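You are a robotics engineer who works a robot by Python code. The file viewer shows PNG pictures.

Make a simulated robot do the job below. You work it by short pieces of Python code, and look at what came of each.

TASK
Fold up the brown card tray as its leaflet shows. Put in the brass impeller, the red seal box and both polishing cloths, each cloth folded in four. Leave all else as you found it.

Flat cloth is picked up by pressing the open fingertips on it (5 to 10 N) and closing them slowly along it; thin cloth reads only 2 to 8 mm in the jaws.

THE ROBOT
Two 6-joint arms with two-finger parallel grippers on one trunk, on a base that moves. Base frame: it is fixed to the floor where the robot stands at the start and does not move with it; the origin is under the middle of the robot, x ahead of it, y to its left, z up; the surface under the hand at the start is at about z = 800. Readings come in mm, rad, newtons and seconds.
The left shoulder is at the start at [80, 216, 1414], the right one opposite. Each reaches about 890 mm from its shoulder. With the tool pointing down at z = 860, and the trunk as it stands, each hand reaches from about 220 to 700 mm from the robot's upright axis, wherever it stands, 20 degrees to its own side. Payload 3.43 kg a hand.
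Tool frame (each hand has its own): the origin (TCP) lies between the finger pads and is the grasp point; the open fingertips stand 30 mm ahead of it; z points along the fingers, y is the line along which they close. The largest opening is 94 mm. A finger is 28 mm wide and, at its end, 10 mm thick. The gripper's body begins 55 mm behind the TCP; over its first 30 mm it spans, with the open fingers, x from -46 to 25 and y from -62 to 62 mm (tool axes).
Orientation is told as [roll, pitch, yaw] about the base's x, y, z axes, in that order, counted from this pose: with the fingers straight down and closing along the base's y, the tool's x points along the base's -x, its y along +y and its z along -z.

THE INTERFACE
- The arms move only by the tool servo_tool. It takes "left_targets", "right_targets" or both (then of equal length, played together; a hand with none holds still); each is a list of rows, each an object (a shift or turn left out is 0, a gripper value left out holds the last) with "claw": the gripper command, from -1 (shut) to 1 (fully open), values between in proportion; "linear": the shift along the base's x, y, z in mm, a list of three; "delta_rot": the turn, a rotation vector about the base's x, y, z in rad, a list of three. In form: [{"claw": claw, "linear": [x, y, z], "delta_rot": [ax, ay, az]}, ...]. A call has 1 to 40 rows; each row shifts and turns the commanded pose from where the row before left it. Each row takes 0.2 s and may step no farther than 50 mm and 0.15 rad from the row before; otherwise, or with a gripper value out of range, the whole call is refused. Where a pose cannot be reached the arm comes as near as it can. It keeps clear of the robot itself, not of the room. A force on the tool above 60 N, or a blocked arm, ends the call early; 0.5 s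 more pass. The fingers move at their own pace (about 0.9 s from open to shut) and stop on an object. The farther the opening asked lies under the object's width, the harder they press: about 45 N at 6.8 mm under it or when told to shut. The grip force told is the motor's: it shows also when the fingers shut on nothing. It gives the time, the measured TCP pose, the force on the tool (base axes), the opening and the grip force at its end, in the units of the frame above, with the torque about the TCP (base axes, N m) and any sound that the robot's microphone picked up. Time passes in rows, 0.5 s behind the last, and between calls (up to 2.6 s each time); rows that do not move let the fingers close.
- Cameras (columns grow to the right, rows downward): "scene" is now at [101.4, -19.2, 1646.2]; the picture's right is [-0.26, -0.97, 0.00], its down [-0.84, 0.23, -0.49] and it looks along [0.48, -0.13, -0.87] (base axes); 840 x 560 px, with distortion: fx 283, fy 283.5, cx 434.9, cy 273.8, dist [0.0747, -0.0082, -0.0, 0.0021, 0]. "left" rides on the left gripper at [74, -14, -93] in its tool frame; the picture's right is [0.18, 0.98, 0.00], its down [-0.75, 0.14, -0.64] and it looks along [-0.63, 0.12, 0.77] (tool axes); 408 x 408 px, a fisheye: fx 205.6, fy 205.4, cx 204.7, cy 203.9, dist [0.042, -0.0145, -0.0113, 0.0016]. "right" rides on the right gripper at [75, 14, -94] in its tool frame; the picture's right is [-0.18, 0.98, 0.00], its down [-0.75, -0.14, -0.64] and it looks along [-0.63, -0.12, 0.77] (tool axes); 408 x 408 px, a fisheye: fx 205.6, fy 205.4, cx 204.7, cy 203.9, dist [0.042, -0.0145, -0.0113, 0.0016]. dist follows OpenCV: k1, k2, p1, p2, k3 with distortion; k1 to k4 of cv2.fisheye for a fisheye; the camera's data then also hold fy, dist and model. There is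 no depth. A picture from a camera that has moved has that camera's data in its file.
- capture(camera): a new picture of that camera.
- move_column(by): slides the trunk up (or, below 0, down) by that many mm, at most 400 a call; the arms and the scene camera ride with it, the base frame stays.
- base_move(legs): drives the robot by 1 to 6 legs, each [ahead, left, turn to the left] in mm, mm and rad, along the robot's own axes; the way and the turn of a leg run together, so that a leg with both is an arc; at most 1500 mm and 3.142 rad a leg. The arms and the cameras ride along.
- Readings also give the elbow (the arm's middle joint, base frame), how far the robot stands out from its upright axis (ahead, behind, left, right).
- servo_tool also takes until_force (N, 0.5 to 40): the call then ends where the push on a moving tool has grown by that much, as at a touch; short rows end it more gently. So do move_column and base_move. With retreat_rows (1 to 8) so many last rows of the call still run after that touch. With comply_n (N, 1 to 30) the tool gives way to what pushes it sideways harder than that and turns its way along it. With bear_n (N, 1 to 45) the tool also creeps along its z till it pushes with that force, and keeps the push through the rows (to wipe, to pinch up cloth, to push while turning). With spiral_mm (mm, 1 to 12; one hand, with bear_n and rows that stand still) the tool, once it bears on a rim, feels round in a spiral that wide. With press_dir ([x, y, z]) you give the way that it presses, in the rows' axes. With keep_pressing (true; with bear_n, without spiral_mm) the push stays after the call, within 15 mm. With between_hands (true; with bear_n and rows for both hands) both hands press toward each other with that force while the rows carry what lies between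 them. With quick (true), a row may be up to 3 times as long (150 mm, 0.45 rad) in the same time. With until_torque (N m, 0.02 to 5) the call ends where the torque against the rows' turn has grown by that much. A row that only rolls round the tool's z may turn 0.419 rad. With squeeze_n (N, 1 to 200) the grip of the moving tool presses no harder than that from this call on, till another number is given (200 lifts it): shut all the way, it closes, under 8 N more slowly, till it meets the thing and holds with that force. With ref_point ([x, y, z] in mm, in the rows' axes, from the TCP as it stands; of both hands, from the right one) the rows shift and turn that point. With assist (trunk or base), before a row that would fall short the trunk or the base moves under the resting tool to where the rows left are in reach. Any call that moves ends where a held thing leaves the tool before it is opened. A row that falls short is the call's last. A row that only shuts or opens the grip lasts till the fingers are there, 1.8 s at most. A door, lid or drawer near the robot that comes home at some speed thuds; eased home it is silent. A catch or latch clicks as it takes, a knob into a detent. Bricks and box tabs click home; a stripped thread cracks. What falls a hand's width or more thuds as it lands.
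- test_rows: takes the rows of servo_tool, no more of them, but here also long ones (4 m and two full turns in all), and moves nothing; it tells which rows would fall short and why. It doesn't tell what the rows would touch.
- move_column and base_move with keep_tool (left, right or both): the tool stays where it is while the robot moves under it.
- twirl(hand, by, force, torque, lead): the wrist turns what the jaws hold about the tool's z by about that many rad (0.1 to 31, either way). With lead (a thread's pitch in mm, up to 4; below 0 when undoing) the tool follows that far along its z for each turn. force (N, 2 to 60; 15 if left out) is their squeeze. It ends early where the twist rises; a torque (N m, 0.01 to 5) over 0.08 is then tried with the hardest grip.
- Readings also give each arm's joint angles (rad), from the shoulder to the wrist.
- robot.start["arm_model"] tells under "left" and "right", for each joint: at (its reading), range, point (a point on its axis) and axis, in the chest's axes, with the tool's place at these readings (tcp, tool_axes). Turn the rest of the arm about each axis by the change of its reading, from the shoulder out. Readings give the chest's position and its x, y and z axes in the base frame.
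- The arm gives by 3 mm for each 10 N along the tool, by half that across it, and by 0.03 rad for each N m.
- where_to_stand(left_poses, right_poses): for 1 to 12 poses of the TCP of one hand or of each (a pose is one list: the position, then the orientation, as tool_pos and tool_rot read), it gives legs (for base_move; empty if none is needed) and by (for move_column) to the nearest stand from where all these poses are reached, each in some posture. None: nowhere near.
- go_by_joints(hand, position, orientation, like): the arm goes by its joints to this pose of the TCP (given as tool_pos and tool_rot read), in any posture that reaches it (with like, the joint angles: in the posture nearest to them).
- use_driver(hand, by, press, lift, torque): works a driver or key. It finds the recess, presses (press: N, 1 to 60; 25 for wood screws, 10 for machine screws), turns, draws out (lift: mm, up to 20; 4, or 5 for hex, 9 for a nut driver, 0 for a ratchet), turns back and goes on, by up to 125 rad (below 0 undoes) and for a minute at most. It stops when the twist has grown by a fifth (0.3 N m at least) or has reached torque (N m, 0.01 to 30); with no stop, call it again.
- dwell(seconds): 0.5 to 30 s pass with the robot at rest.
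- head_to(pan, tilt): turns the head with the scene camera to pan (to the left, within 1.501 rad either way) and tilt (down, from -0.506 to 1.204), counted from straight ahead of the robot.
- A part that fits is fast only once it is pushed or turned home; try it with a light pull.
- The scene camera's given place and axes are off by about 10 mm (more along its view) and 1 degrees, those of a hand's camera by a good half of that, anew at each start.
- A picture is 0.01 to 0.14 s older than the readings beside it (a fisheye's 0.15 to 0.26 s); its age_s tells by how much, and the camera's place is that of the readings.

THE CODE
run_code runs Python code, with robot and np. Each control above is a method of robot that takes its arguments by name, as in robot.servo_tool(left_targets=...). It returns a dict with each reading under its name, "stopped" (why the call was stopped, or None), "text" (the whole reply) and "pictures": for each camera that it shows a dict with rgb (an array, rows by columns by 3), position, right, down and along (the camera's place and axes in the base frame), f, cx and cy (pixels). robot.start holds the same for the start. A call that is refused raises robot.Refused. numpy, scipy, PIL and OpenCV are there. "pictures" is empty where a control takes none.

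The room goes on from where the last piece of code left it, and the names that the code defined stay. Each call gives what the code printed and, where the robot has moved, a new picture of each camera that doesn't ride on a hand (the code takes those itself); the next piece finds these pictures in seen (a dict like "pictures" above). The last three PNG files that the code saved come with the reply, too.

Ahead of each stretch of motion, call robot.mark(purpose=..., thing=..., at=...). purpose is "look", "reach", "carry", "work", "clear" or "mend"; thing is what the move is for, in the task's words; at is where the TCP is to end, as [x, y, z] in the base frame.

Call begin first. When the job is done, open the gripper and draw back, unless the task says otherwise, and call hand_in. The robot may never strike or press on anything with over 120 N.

Request:
begin()

```text
The code runs in /workdir/runs/start0.
time: 0.0
left_tool_pos: [578.7, 343.1, 974.0]
left_tool_rot: [0.0, -0.002, 0.0]
left_wrist_force: [0.0, 0.0, 0.0]
left_torque: [0.0, 0.0, 0.0]
left_width: 94.0
left_finger_force: 0.1
left_joint angles: [0.251, 0.485, 0.0, 1.417, 0.0, -1.901, -0.251]
left_elbow: [276.0, 266.0, 1111.0]
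right_tool_pos: [342.8, -498.0, 914.2]
right_tool_rot: [0.0, 0.0, 0.0]
right_wrist_force: [0.0, 0.0, 0.0]
right_torque: [0.0, 0.0, 0.0]
right_width: 94.0
right_finger_force: 0.1
right_joint angles: [0.822, 0.098, 0.0, 1.785, 0.0, -1.883, -0.822]
right_elbow: [129.0, -268.0, 1057.0]
trunk travel left (down, up): [-746.0, 94.0]
robot x, y, heading: [1.7, -1.1, -0.004]
stands out: [620.0, 330.0, 400.0, 560.0]
chest position: [0.3, -0.0, 1414.1]
chest axes: [[1.0, 0.0, -0.0002], [0.0, 1.0, 0.0], [0.0002, 0.0, 1.0]]
head pan, tilt: [-0.264, 1.054]
at 0 s; pictures: scene
```

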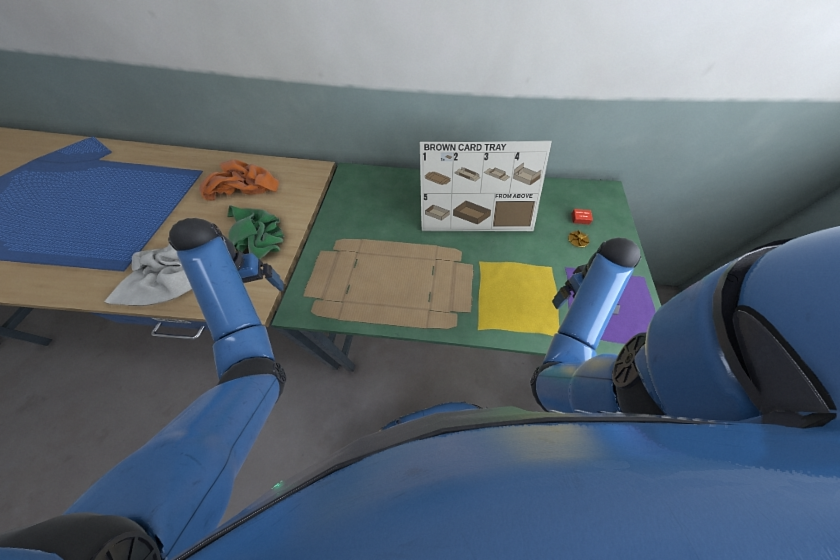

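```python
import numpy as np, cv2
from PIL import Image
print(robot.start.keys())
print(robot.start['text'] if 'text' in robot.start else '')
print(robot.start['arm_model'])
p=robot.start['pictures']['scene']
print({k:v for k,v in p.items() if k!='rgb'})
im=Image.fromarray(p['rgb'])
im.crop((405,130,565,240)).resize((1280,880),Image.LANCZOS).save('a.png')
im.crop((290,190,680,360)).resize((1560,680),Image.LANCZOS).save('b.png')
l=robot.capture(camera='left'); r=robot.capture(camera='right')
print(l.keys())
L=l['pictures']['left'];R=r['pictures']['right']
print({k:v for k,v in L.items() if k!='rgb'})
Image.fromarray(np.hstack([L['rgb'],R['rgb']])).resize((1632,816),Image.LANCZOS).save('c.png')
```

```text
dict_keys(['stopped', 'text', 'time', 'left_tool_pos', 'left_tool_rot', 'left_wrist_force', 'left_torque', 'left_width', 'left_finger_force', 'left_joint angles', 'left_elbow', 'right_tool_pos', 'right_tool_rot', 'right_wrist_force', 'right_torque', 'right_width', 'right_finger_force', 'right_joint angles', 'right_elbow', 'trunk travel left (down, up)', 'robot x, y, heading', 'stands out', 'chest position', 'chest axes', 'head pan, tilt', 'pictures', 'arm_model'])
time: 0.0
left_tool_pos: [578.7, 343.1, 974.0]
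left_tool_rot: [0.0, -0.002, 0.0]
left_wrist_force: [0.0, 0.0, 0.0]
left_torque: [0.0, 0.0, 0.0]
left_width: 94.0
left_finger_force: 0.1
left_joint angles: [0.251, 0.485, 0.0, 1.417, 0.0, -1.901, -0.251]
left_elbow: [276.0, 266.0, 1111.0]
right_tool_pos: [342.8, -498.0, 914.2]
right_tool_rot: [0.0, 0.0, 0.0]
right_wrist_force: [0.0, 0.0, 0.0]
right_torque: [0.0, 0.0, 0.0]
right_width: 94.0
right_finger_force: 0.1
right_joint angles: [0.822, 0.098, 0.0, 1.785, 0.0, -1.883, -0.822]
right_elbow: [129.0, -268.0, 1057.0]
trunk travel left (down, up): [-746.0, 94.0]
robot x, y, heading: [1.7, -1.1, -0.004]
stands out: [620.0, 330.0, 400.0, 560.0]
chest position: [0.3, -0.0, 1414.1]
chest axes: [[1.0, 0.0, -0.0002], [0.0, 1.0, 0.0], [0.0002, 0.0, 1.0]]
head pan, tilt: [-0.264, 1.054]
{'left': {'at': [0.25045, 0.4852, 0.0, 1.41686, 0.0, -1.90031, -0.25045], 'range': [[-1.8675, 1.8675], [-1.15192, 2.16421], [0.0, 0.0], [0.03491, 2.56563], [-2.86234, 2.86234], [-2.00713, 2.00713], [-3.00197, 3.00197]], 'point': [[79.7, 215.7, 102.1], [79.7, 215.7, 0.2], [128.9, 228.2, -95.9], [275.3, 265.7, -303.1], [380.0, 292.5, -305.0], [577.8, 343.1, -234.7], [578.0, 343.1, -304.7]], 'axis': [[-0.0002, 0.0, 1.0], [0.2479, -0.9688, 0.0001], [0.0, 0.0, 0.0], [0.2479, -0.9688, 0.0001], [-0.9161, -0.2344, -0.3254], [0.2478, -0.9688, 0.0001], [-0.002, -0.0004, 1.0]], 'slides': [False, False, False, False, False, False, False], 'tcp': [578.2, 343.2, -439.7], 'tool_axes': [[-1.0, 0.0001, -0.002], [0.0001, 1.0, 0.0004], [0.002, 0.0004, -1.0]]}, 'right': {'at': [0.82135, 0.09721, 0.0, 1.78582, -0.00035, -1.88304, -0.82188], 'range': [[-1.8675, 1.8675], [-1.15192, 2.16421], [0.0, 0.0], [0.03491, 2.56563], [-2.86234, 2.86234], [-2.00713, 2.00713], [-3.00197, 3.00197]], 'point': [[79.7, -215.6, 102.1], [79.7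, -215.6, 0.2], [86.9, -223.3, -108.0], [128.8, -268.3, -356.9], [202.5, -347.4, -360.9], [342.4, -497.9, -294.5], [342.4, -497.9, -364.5]], 'axis': [[0.0002, 0.0, -1.0], [-0.732, -0.6813, -0.0001], [0.0, 0.0, 0.0], [-0.732, -0.6813, -0.0001], [0.6483, -0.6966, 0.3073], [-0.7321, -0.6812, 0.0002], [-0.0001, -0.0002, -1.0]], 'slides': [False, False, False, False, False, False, False], 'tcp': [342.4, -497.9, -499.5], 'tool_axes': [[-1.0, -0.0005, 0.0001], [-0.0005, 1.0, -0.0002], [-0.0001, -0.0002, -1.0]]}}
{'position': array([ 101.4,  -19.2, 1646.2]), 'right': array([-0.2602, -0.9655,  0.    ]), 'down': array([-0.8398,  0.2263, -0.4936]), 'along': array([ 0.4765, -0.1285, -0.8697]), 'f': 283.0, 'cx': 434.9, 'cy': 273.8, 'fy': 283.5, 'dist': array([ 0.0747, -0.0082, -0.    ,  0.0021,  0.    ]), 'model': 'radial', 'age_s': 0.112}
dict_keys(['stopped', 'text', 'taken', 'pictures'])
{'position': array([ 505. ,  330. , 1067.2]), 'right': array([-1.825e-01,  9.832e-01, -6.000e-04]), 'down': array([0.7522, 0.14  , 0.6439]), 'along': array([ 0.6331,  0.1171, -0.7651]), 'f': 205.6, 'cx': 204.7, 'cy': 203.9, 'fy': 205.4, 'dist': array([ 0.042 , -0.0145, -0.0113,  0.0016]), 'model': 'fisheye', 'age_s': 0.221}
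at 0 s; pictures: a.png, b.png, c.png
```

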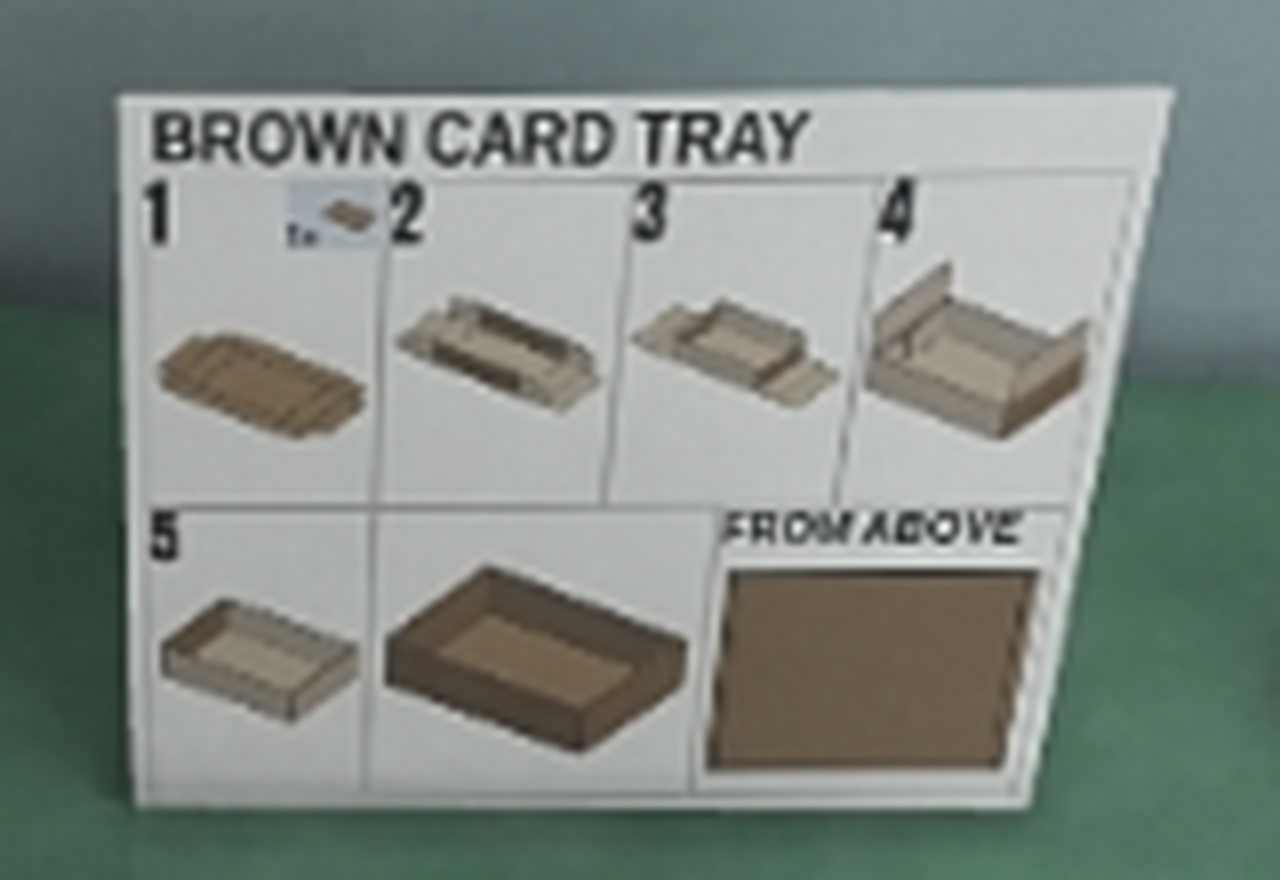

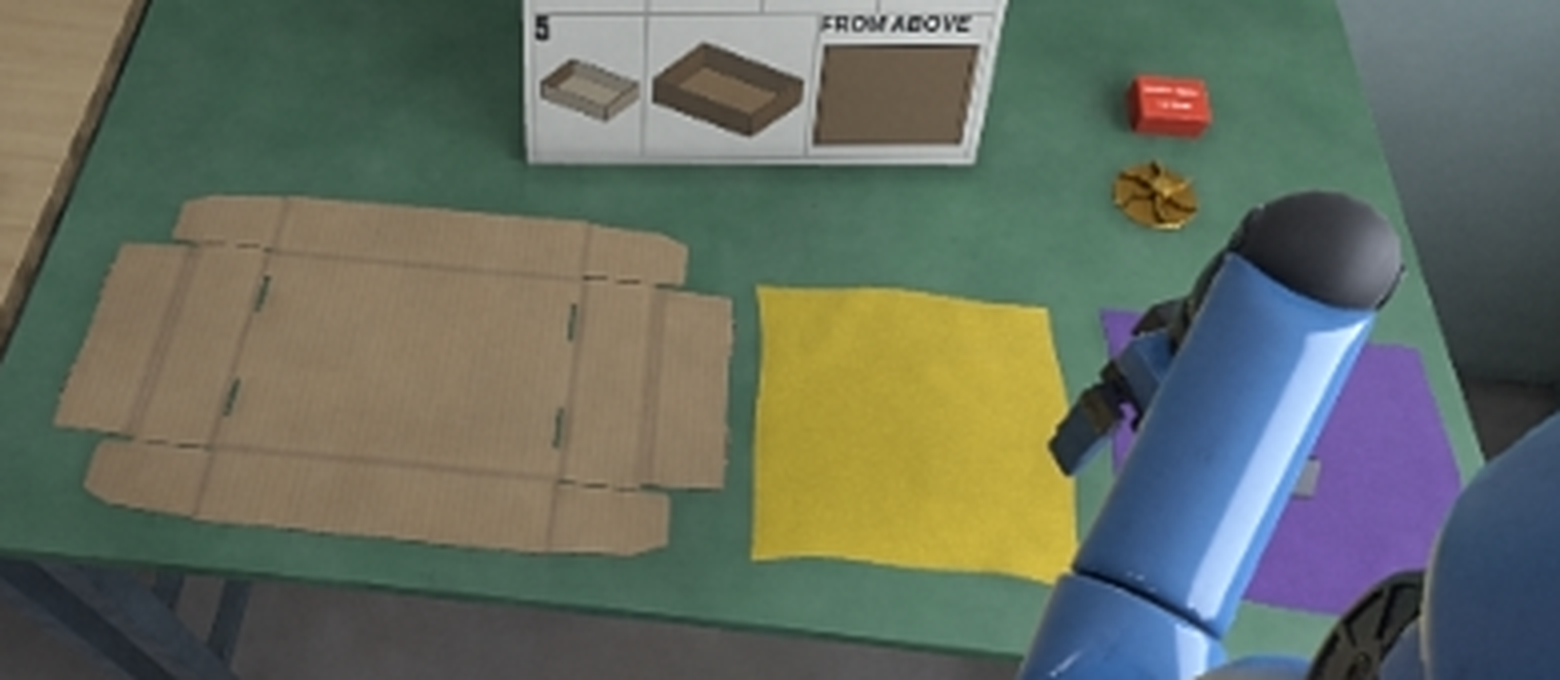

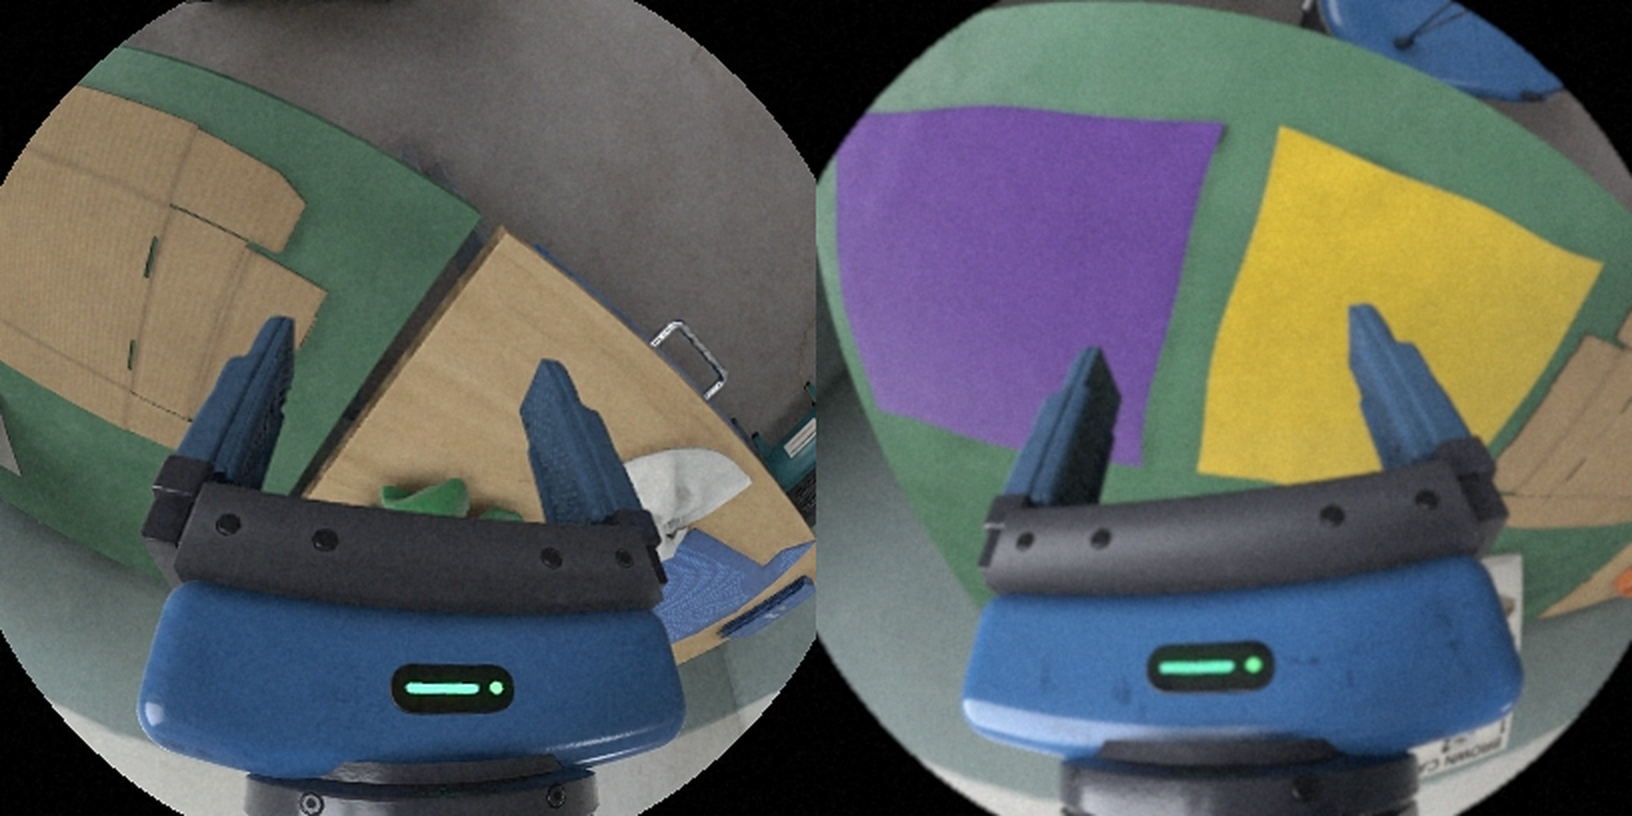

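```python
from scipy.spatial.transform import Rotation as Rot
def proj(p,P):
    P=np.atleast_2d(np.asarray(P,float)); d=P-np.asarray(p['position'])
    x=d@p['right'];y=d@p['down'];z=d@p['along']
    k=p['dist']
    if p['model']=='fisheye':
        r=np.hypot(x,y); th=np.arctan2(r,z); t2=th*th
        td=th*(1+k[0]*t2+k[1]*t2**2+k[2]*t2**3+k[3]*t2**4)
        s=td/np.maximum(r,1e-9); u=x*s; v=y*s
        bad=th>1.35
    else:
        a=x/z;b=y/z;r2=a*a+b*b
        rad=1+k[0]*r2+k[1]*r2**2+k[4]*r2**3
        u=a*rad+2*k[2]*a*b+k[3]*(r2+2*a*a); v=b*rad+k[2]*(r2+2*b*b)+2*k[3]*a*b
        bad=(z<=0)|(r2>4)
    out=np.stack([p['f']*u+p['cx'],p['fy']*v+p['cy']],1); out[bad]=-1000
    return out
def ray(p,uv):
    uv=np.atleast_2d(np.asarray(uv,float)); K=np.array([[p['f'],0,p['cx']],[0,p['fy'],p['cy']],[0,0,1]])
    if p['model']=='fisheye':
        a=(uv[:,0]-p['cx'])/p['f'];b=(uv[:,1]-p['cy'])/p['fy'];td=np.hypot(a,b);th=td.copy();k=p['dist']
        for i in range(30):
            t2=th*th; th=td/(1+k[0]*t2+k[1]*t2**2+k[2]*t2**3+k[3]*t2**4)
        s=np.sin(th)/np.maximum(td,1e-9); c=np.stack([a*s,b*s,np.cos(th)],1)
    else:
        n=cv2.undistortPoints(uv.reshape(-1,1,2),K,np.asarray(p['dist'])).reshape(-1,2); c=np.c_[n,np.ones(len(n))]
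    d=c@np.array([p['right'],p['down'],p['along']]); return d/np.linalg.norm(d,axis=1,keepdims=True)
def onz(p,uv,z=800):
    d=ray(p,uv); o=np.asarray(p['position']); t=(z-o[2])/d[:,2]; return o+d*t[:,None]
def tri(obs):
    A=np.zeros((3,3));b=np.zeros(3)
    for p,uv in obs:
        d=ray(p,uv)[0];M=np.eye(3)-np.outer(d,d);A+=M;b+=M@np.asarray(p['position'])
    return np.linalg.solve(A,b)
def rect(p,x0,x1,y0,y1,z=800,s=2.0,grid=50):
    # top view: up = +x, left = +y
    H=int((x1-x0)*s);W=int((y1-y0)*s)
    xs=x1-(np.arange(H)+.5)/s; ys=y1-(np.arange(W)+.5)/s
    X,Y=np.meshgrid(xs,ys,indexing='ij'); uv=proj(p,np.c_[X.ravel(),Y.ravel(),np.full(X.size,z)]).astype(np.float32)
    img=cv2.remap(np.ascontiguousarray(p['rgb']),uv[:,0].reshape(H,W),uv[:,1].reshape(H,W),cv2.INTER_CUBIC)
    if grid:
        ov=img.copy()
        for x in range(int(np.ceil(x0/grid))*grid,int(x1),grid):
            r=int((x1-x)*s); cv2.line(ov,(0,r),(W,r),(255,255,255),1)
        for y in range(int(np.ceil(y0/grid))*grid,int(y1),grid):
            c=int((y1-y)*s); cv2.line(ov,(c,0),(c,H),(255,255,255),1)
        img=cv2.addWeighted(img,.75,ov,.25,0)
        for x in range(int(np.ceil(x0/grid))*grid,int(x1),grid):
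            cv2.putText(img,str(x),(2,int((x1-x)*s)-2),0,.45,(0,255,255),1)
        for y in range(int(np.ceil(y0/grid))*grid,int(y1),grid):
            cv2.putText(img,str(y),(int((y1-y)*s)+2,12),0,.45,(0,255,255),1)
    return img
def save(img,n): Image.fromarray(img).save(n)
S0=robot.start['pictures']['scene'];L0=L;R0=R
save(rect(S0,150,850,-850,400,s=1.4),'a.png')
save(rect(L0,300,750,-200,400,s=2.4),'b.png')
save(rect(R0,150,650,-800,0,s=2),'c.png')
```

```text
at 0 s; pictures: a.png, b.png, c.png
```

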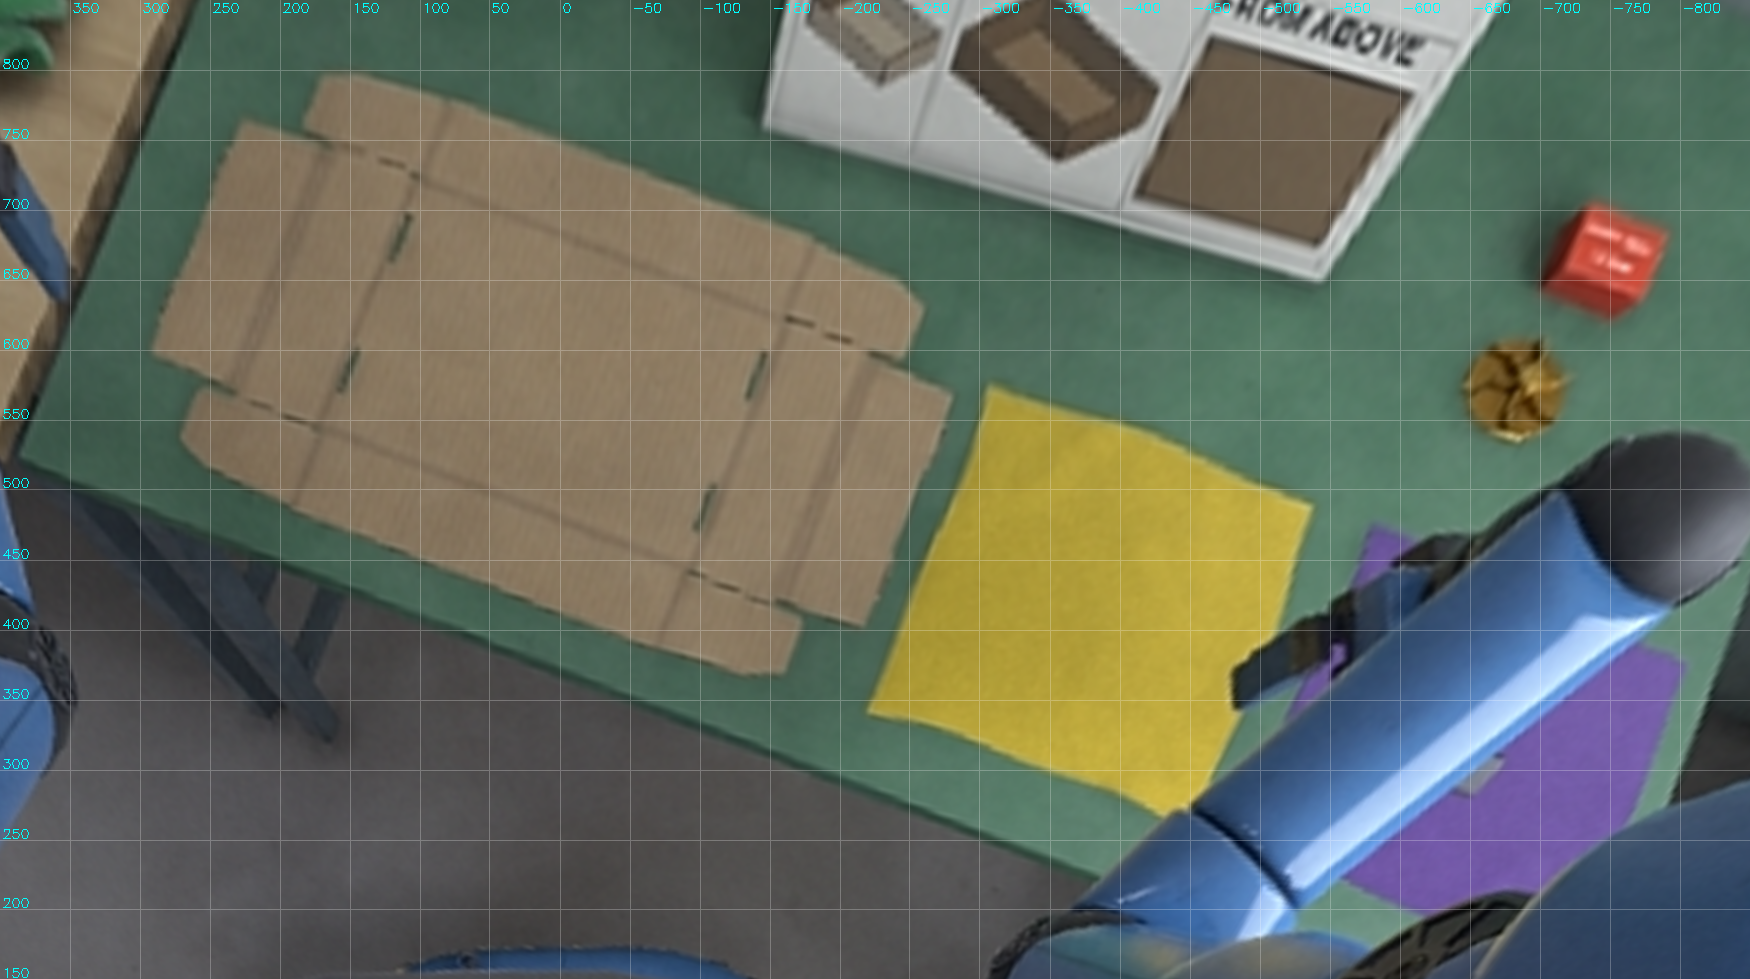

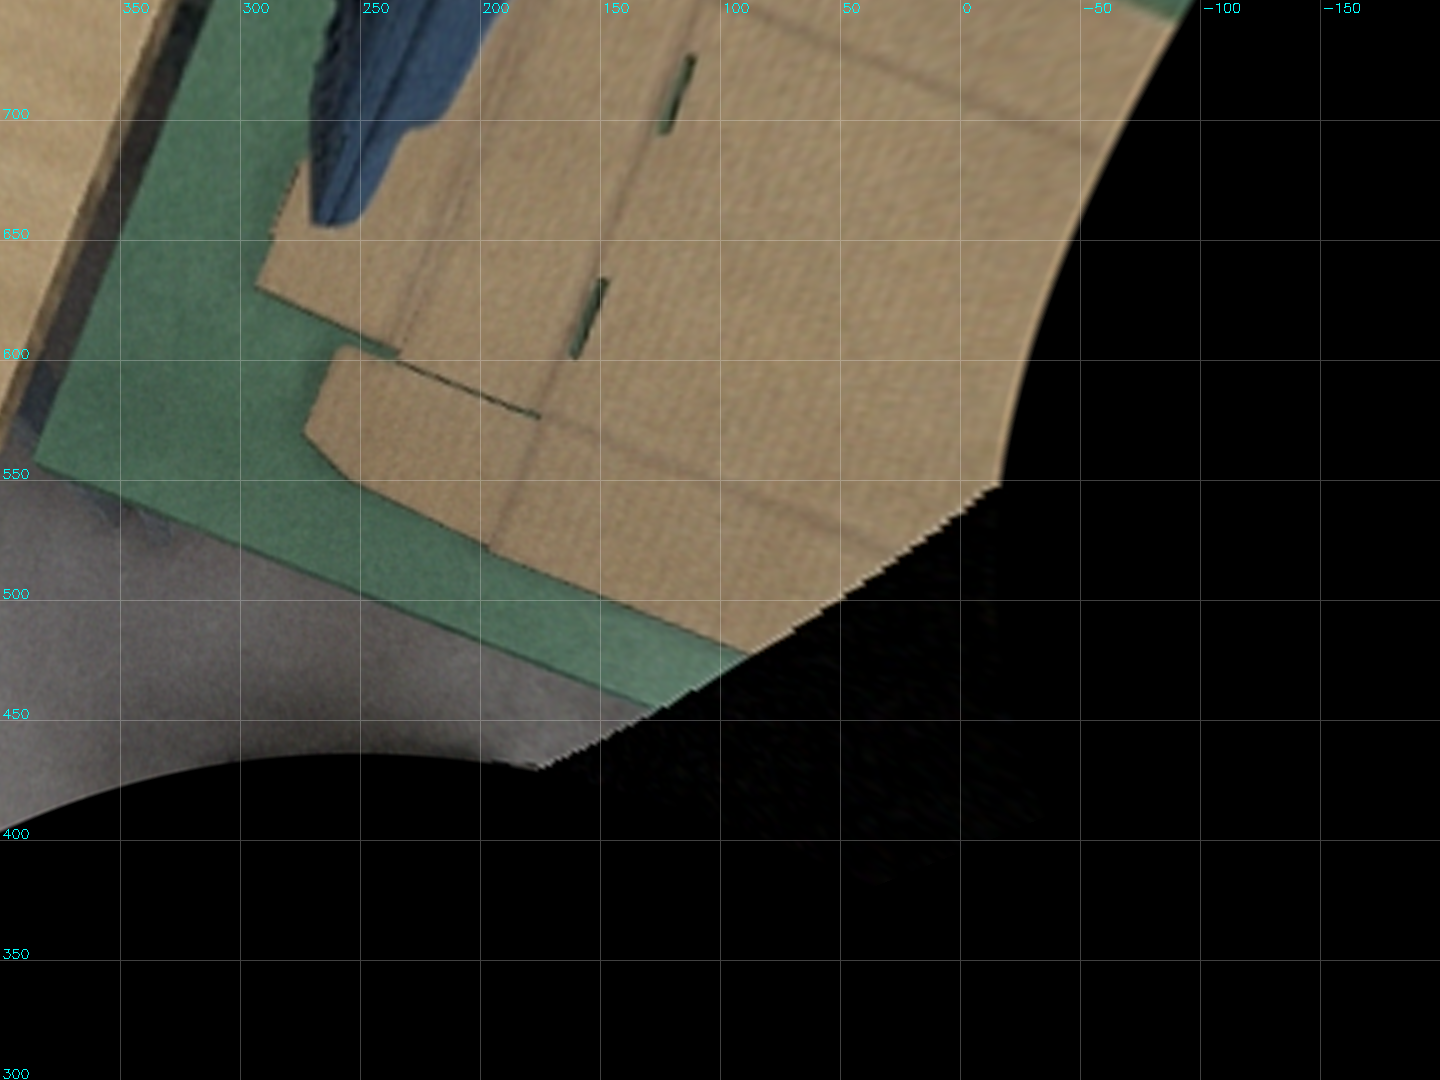

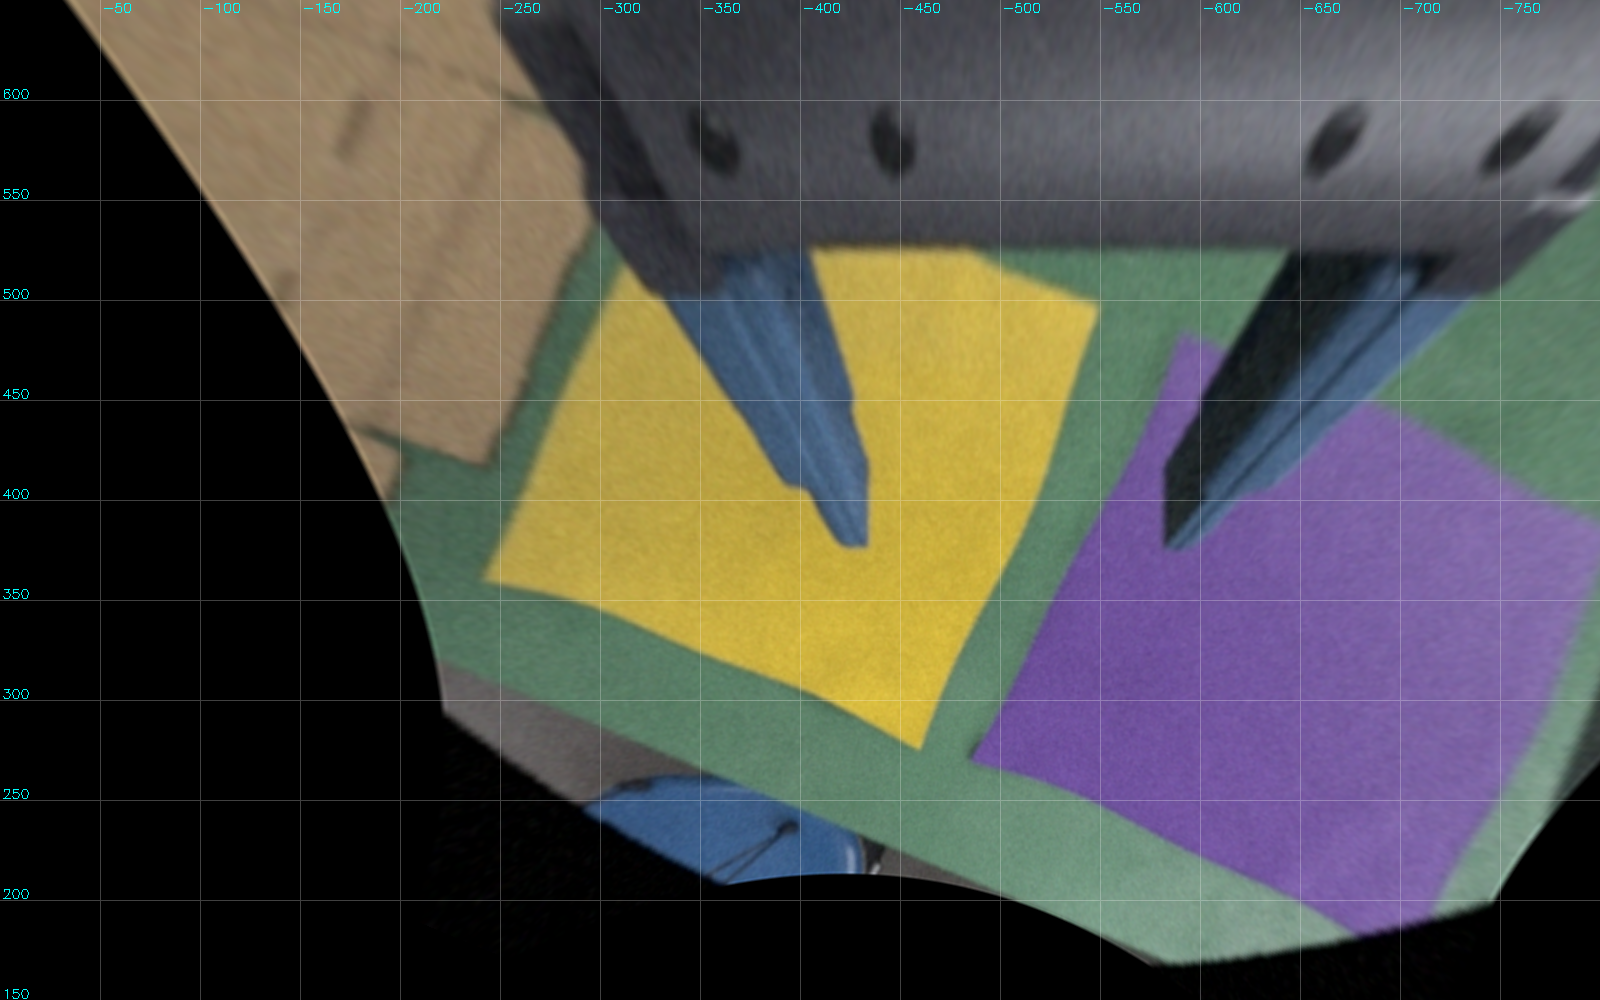

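```python
def cap(c,n=1):
    ps=[robot.capture(camera=c)['pictures'][c] for i in range(n)]
    p=dict(ps[-1]); p['rgb']=np.mean([q['rgb'].astype(float) for q in ps],0).round().astype(np.uint8); return p
def zoom(p,x0,y0,x1,y1,s,n):
    im=Image.fromarray(p['rgb'] if isinstance(p,dict) else p).crop((x0,y0,x1,y1)).resize((int((x1-x0)*s),int((y1-y0)*s)),Image.BICUBIC); im.save(n)
L0=cap('left',6);R0=cap('right',6);S0=cap('scene',6)
zoom(L0,0,20,200,240,6,'a.png')
zoom(S0,295,228,485,338,9,'b.png')
zoom(R0,308,100,408,300,6,'c.png')
print(robot.capture(camera='scene')['text'])
```

```text
taken
at 0 s; pictures: a.png, b.png, c.png
```

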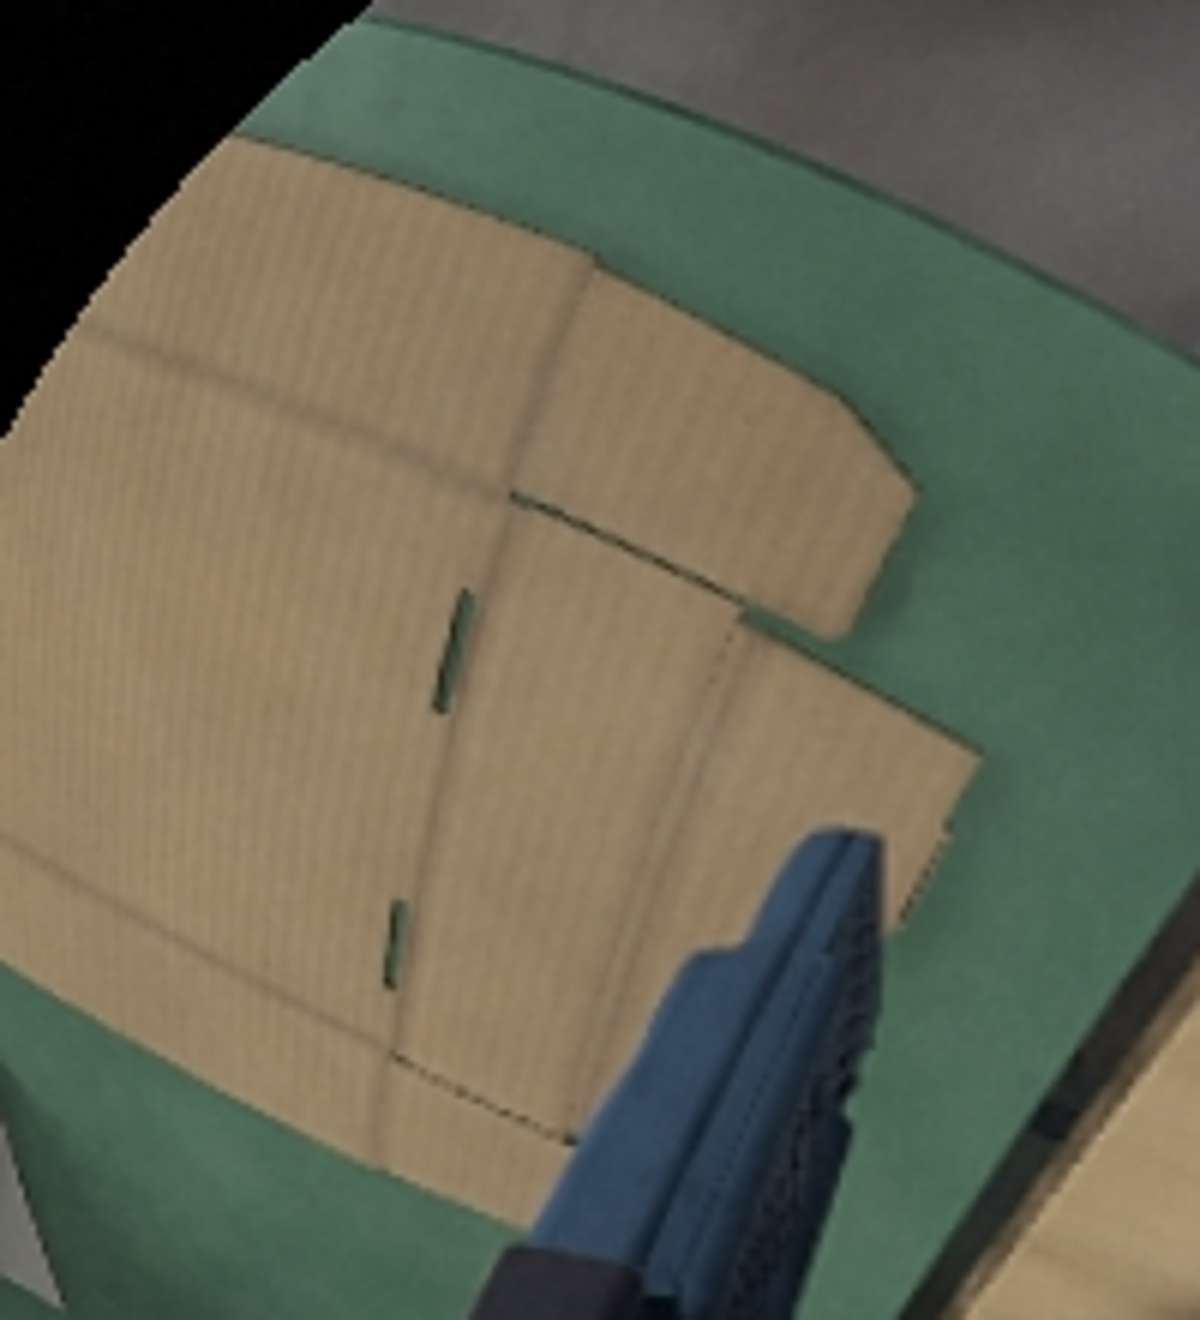

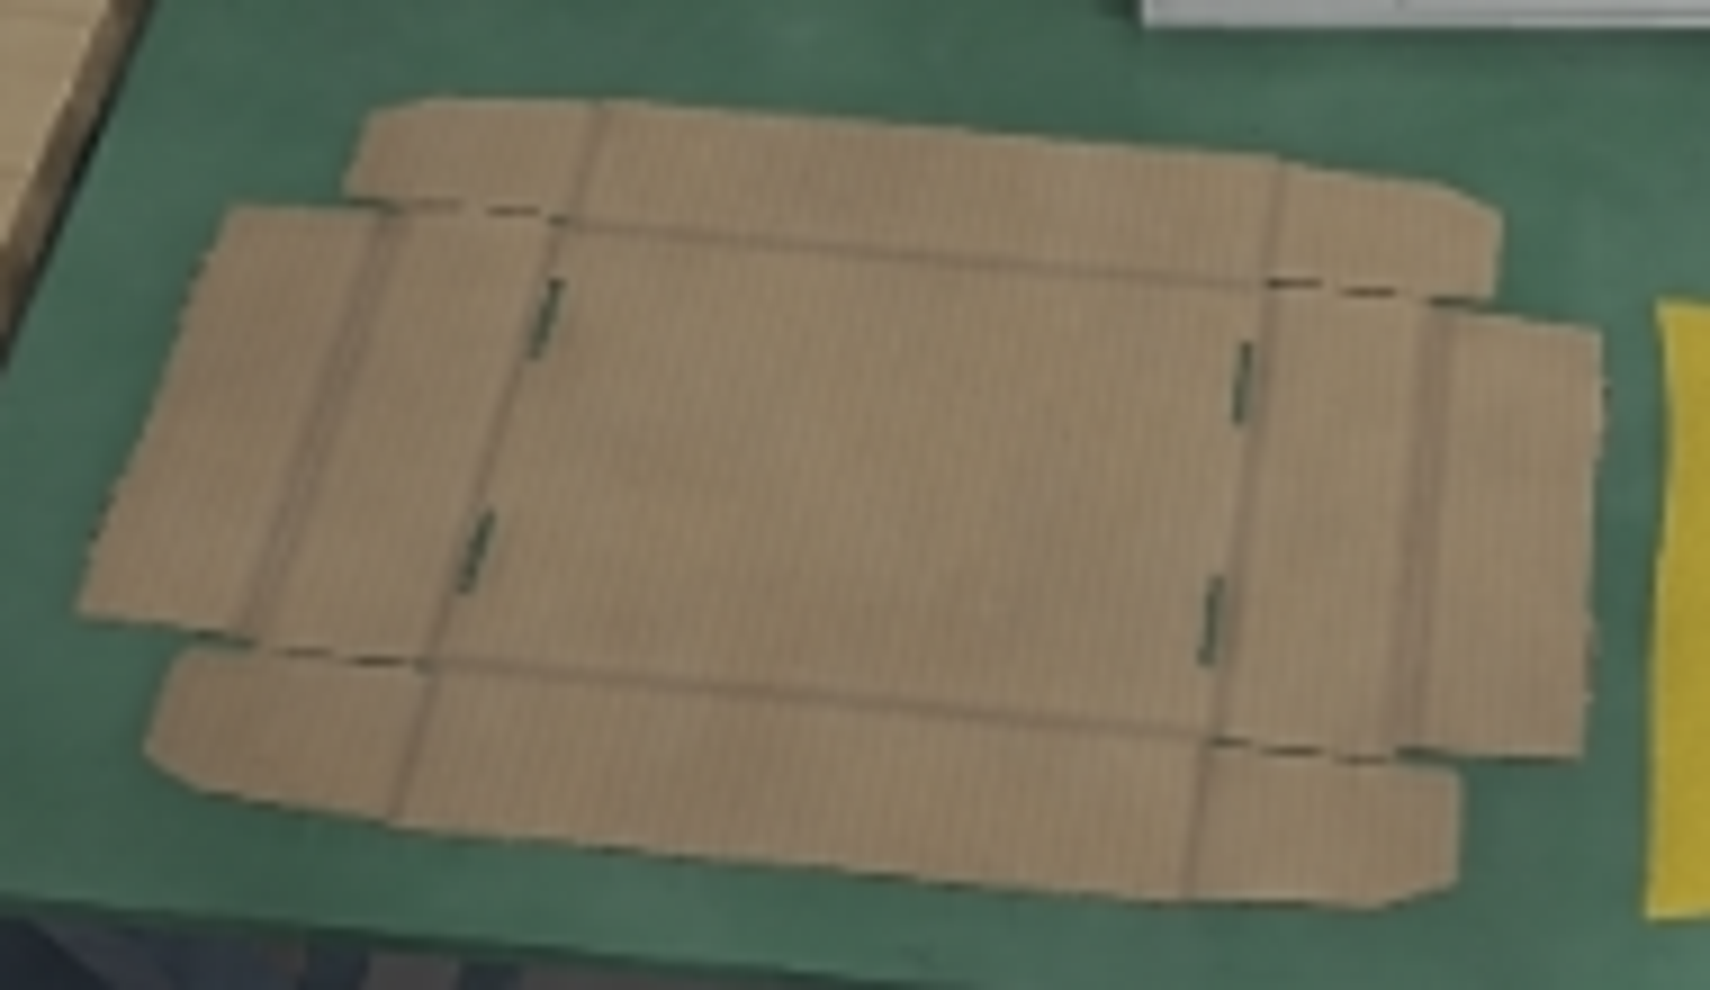

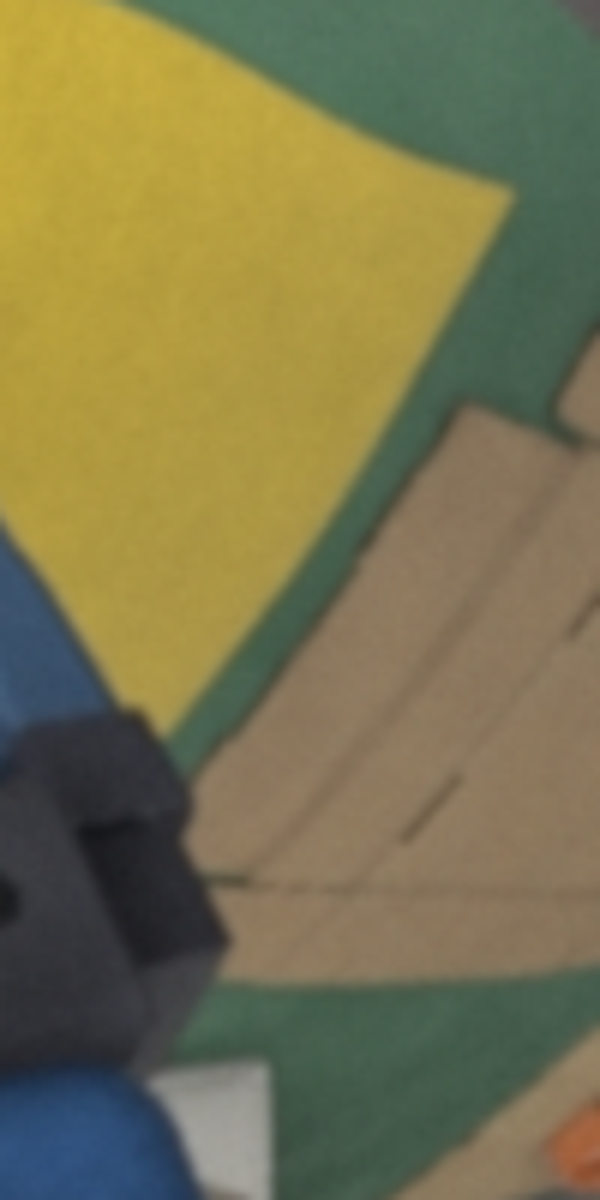

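```python
from scipy.optimize import least_squares
AM=robot.start['arm_model']
R_DOWN=np.diag([-1.,1,-1])
def rpy2R(r): return Rot.from_euler('xyz',r).as_matrix()@R_DOWN
def R2rpy(R): return Rot.from_matrix(R@R_DOWN.T).as_euler('xyz')
def fk(h,q):
    m=AM[h]; R=np.eye(3); t=np.zeros(3); pts=[]
    for i in range(7):
        ax=np.array(m['axis'][i]); p=np.array(m['point'][i]); pts.append(R@p+t)
        if np.linalg.norm(ax)<.5: continue
        Ri=Rot.from_rotvec(ax/np.linalg.norm(ax)*(q[i]-m['at'][i])).as_matrix()
        t=R@(p-Ri@p)+t; R=R@Ri
    return R@np.array(m['tcp'])+t, R@np.array(m['tool_axes']).T, np.array(pts)
IDX=[0,1,3,4,5,6]
def ik(h,P,R,chest,head,q0=None):
    Rc=Rot.from_euler('z',head).as_matrix(); Pl=Rc.T@(np.asarray(P,float)-chest); Rl=Rc.T@R
    m=AM[h]; q0=np.array(m['at'] if q0 is None else q0,float); rg=np.array(m['range'])[IDX]
    def f(x):
        q=np.zeros(7);q[IDX]=x;p,r,_=fk(h,q)
        return np.r_[p-Pl,200*Rot.from_matrix(r@Rl.T).as_rotvec()]
    s=least_squares(f,np.clip(q0[IDX],rg[:,0]+1e-4,rg[:,1]-1e-4),bounds=(rg[:,0],rg[:,1]),xtol=1e-5,ftol=1e-5)
    q=np.zeros(7);q[IDX]=s.x
    return q,np.linalg.norm(s.fun)
np.set_printoptions(precision=2,suppress=True,linewidth=170)
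for dz in (50,0,-60,-120):
    print('trunk',dz)
    for x in (250,300,350,450,550,600,650,700):
        out=[]
        for z in (830,900,960):
            q,e=ik('left',[x,60,z],R_DOWN,np.array([0,0,1414+dz]),0)
            out.append('e%5.1f j6 %5.2f el %4.2f|'%(e,q[5],q[3]))
        print(x,*out)
print(onz(S0,[[430,405]],250),onz(S0,[[430,405]],400))
zoom(S0,560,100,840,420,4,'a.png')
zoom(S0,260,310,520,440,5,'b.png')
```

```text
trunk 50
250 e  0.0 j6 -1.45 el 1.78| e  0.0 j6 -1.67 el 2.02| e  0.0 j6 -1.86 el 2.20|
300 e  0.0 j6 -1.47 el 1.69| e  0.0 j6 -1.69 el 1.93| e  0.0 j6 -1.88 el 2.11|
350 e  0.0 j6 -1.48 el 1.59| e  0.0 j6 -1.70 el 1.83| e  0.0 j6 -1.89 el 2.00|
450 e  0.0 j6 -1.45 el 1.29| e  0.0 j6 -1.67 el 1.55| e  0.0 j6 -1.86 el 1.72|
550 e  0.0 j6 -1.28 el 0.80| e  0.0 j6 -1.56 el 1.15| e  0.0 j6 -1.75 el 1.34|
600 e  6.4 j6 -0.99 el 0.22| e  0.0 j6 -1.44 el 0.84| e  0.0 j6 -1.65 el 1.09|
650 e 36.6 j6 -0.93 el 0.22| e  5.9 j6 -1.12 el 0.22| e  0.0 j6 -1.49 el 0.72|
700 e 68.1 j6 -0.87 el 0.22| e 37.6 j6 -1.04 el 0.22| e 16.3 j6 -1.19 el 0.22|
trunk 0
250 e  0.0 j6 -1.61 el 1.95| e  0.0 j6 -1.83 el 2.17| e  3.7 j6 -2.01 el 2.33|
300 e  0.0 j6 -1.63 el 1.87| e  0.0 j6 -1.85 el 2.08| e  6.9 j6 -2.01 el 2.24|
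350 e  0.0 j6 -1.64 el 1.76| e  0.0 j6 -1.86 el 1.97| e  7.9 j6 -2.01 el 2.13|
450 e  0.0 j6 -1.61 el 1.48| e  0.0 j6 -1.83 el 1.69| e  0.5 j6 -2.01 el 1.84|
550 e  0.0 j6 -1.49 el 1.06| e  0.0 j6 -1.72 el 1.32| e  0.0 j6 -1.89 el 1.47|
600 e  0.0 j6 -1.35 el 0.72| e  0.0 j6 -1.62 el 1.06| e  0.0 j6 -1.80 el 1.24|
650 e 14.0 j6 -1.06 el 0.22| e  0.0 j6 -1.44 el 0.66| e  0.0 j6 -1.67 el 0.93|
700 e 45.7 j6 -0.99 el 0.22| e 19.6 j6 -1.16 el 0.22| e  1.7 j6 -1.31 el 0.22|
trunk -60
250 e  0.0 j6 -1.80 el 2.14| e  3.7 j6 -2.01 el 2.33| e 34.7 j6 -2.01 el 2.50|
300 e  0.0 j6 -1.82 el 2.05| e  6.9 j6 -2.01 el 2.24| e 38.6 j6 -2.01 el 2.41|
350 e  0.0 j6 -1.83 el 1.94| e  7.9 j6 -2.01 el 2.13| e 40.3 j6 -2.01 el 2.29|
450 e  0.0 j6 -1.80 el 1.67| e  0.5 j6 -2.01 el 1.84| e 34.4 j6 -2.01 el 2.00|
550 e  0.0 j6 -1.69 el 1.28| e  0.0 j6 -1.89 el 1.47| e 11.6 j6 -2.01 el 1.60|
600 e  0.0 j6 -1.58 el 1.02| e  0.0 j6 -1.80 el 1.24| e  0.0 j6 -1.97 el 1.36|
650 e  0.0 j6 -1.39 el 0.60| e  0.0 j6 -1.67 el 0.93| e  0.0 j6 -1.84 el 1.09|
700 e 22.9 j6 -1.14 el 0.22| e  1.7 j6 -1.31 el 0.22| e  0.0 j6 -1.64 el 0.67|
trunk -120
250 e  0.0 j6 -2.00 el 2.30| e 34.7 j6 -2.01 el 2.50| e 70.6 j6 -2.01 el 2.57|
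300 e  1.6 j6 -2.01 el 2.21| e 38.6 j6 -2.01 el 2.41| e 70.1 j6 -2.01 el 2.56|
350 e  2.4 j6 -2.01 el 2.10| e 40.3 j6 -2.01 el 2.29| e 72.1 j6 -2.01 el 2.44|
450 e  0.0 j6 -1.98 el 1.82| e 34.4 j6 -2.01 el 2.00| e 66.8 j6 -2.01 el 2.14|
550 e  0.0 j6 -1.87 el 1.45| e 11.6 j6 -2.01 el 1.60| e 45.2 j6 -2.01 el 1.72|
600 e  0.0 j6 -1.77 el 1.21| e  0.0 j6 -1.97 el 1.36| e 25.4 j6 -2.01 el 1.46|
650 e  0.0 j6 -1.63 el 0.89| e  0.0 j6 -1.84 el 1.09| e  0.0 j6 -1.99 el 1.19|
700 e  4.4 j6 -1.28 el 0.22| e  0.0 j6 -1.64 el 0.67| e  0.0 j6 -1.81 el 0.83|
[[226.63 -29.97 250.  ]] [[213.18 -28.82 400.  ]]
at 0 s; pictures: a.png, b.png
```

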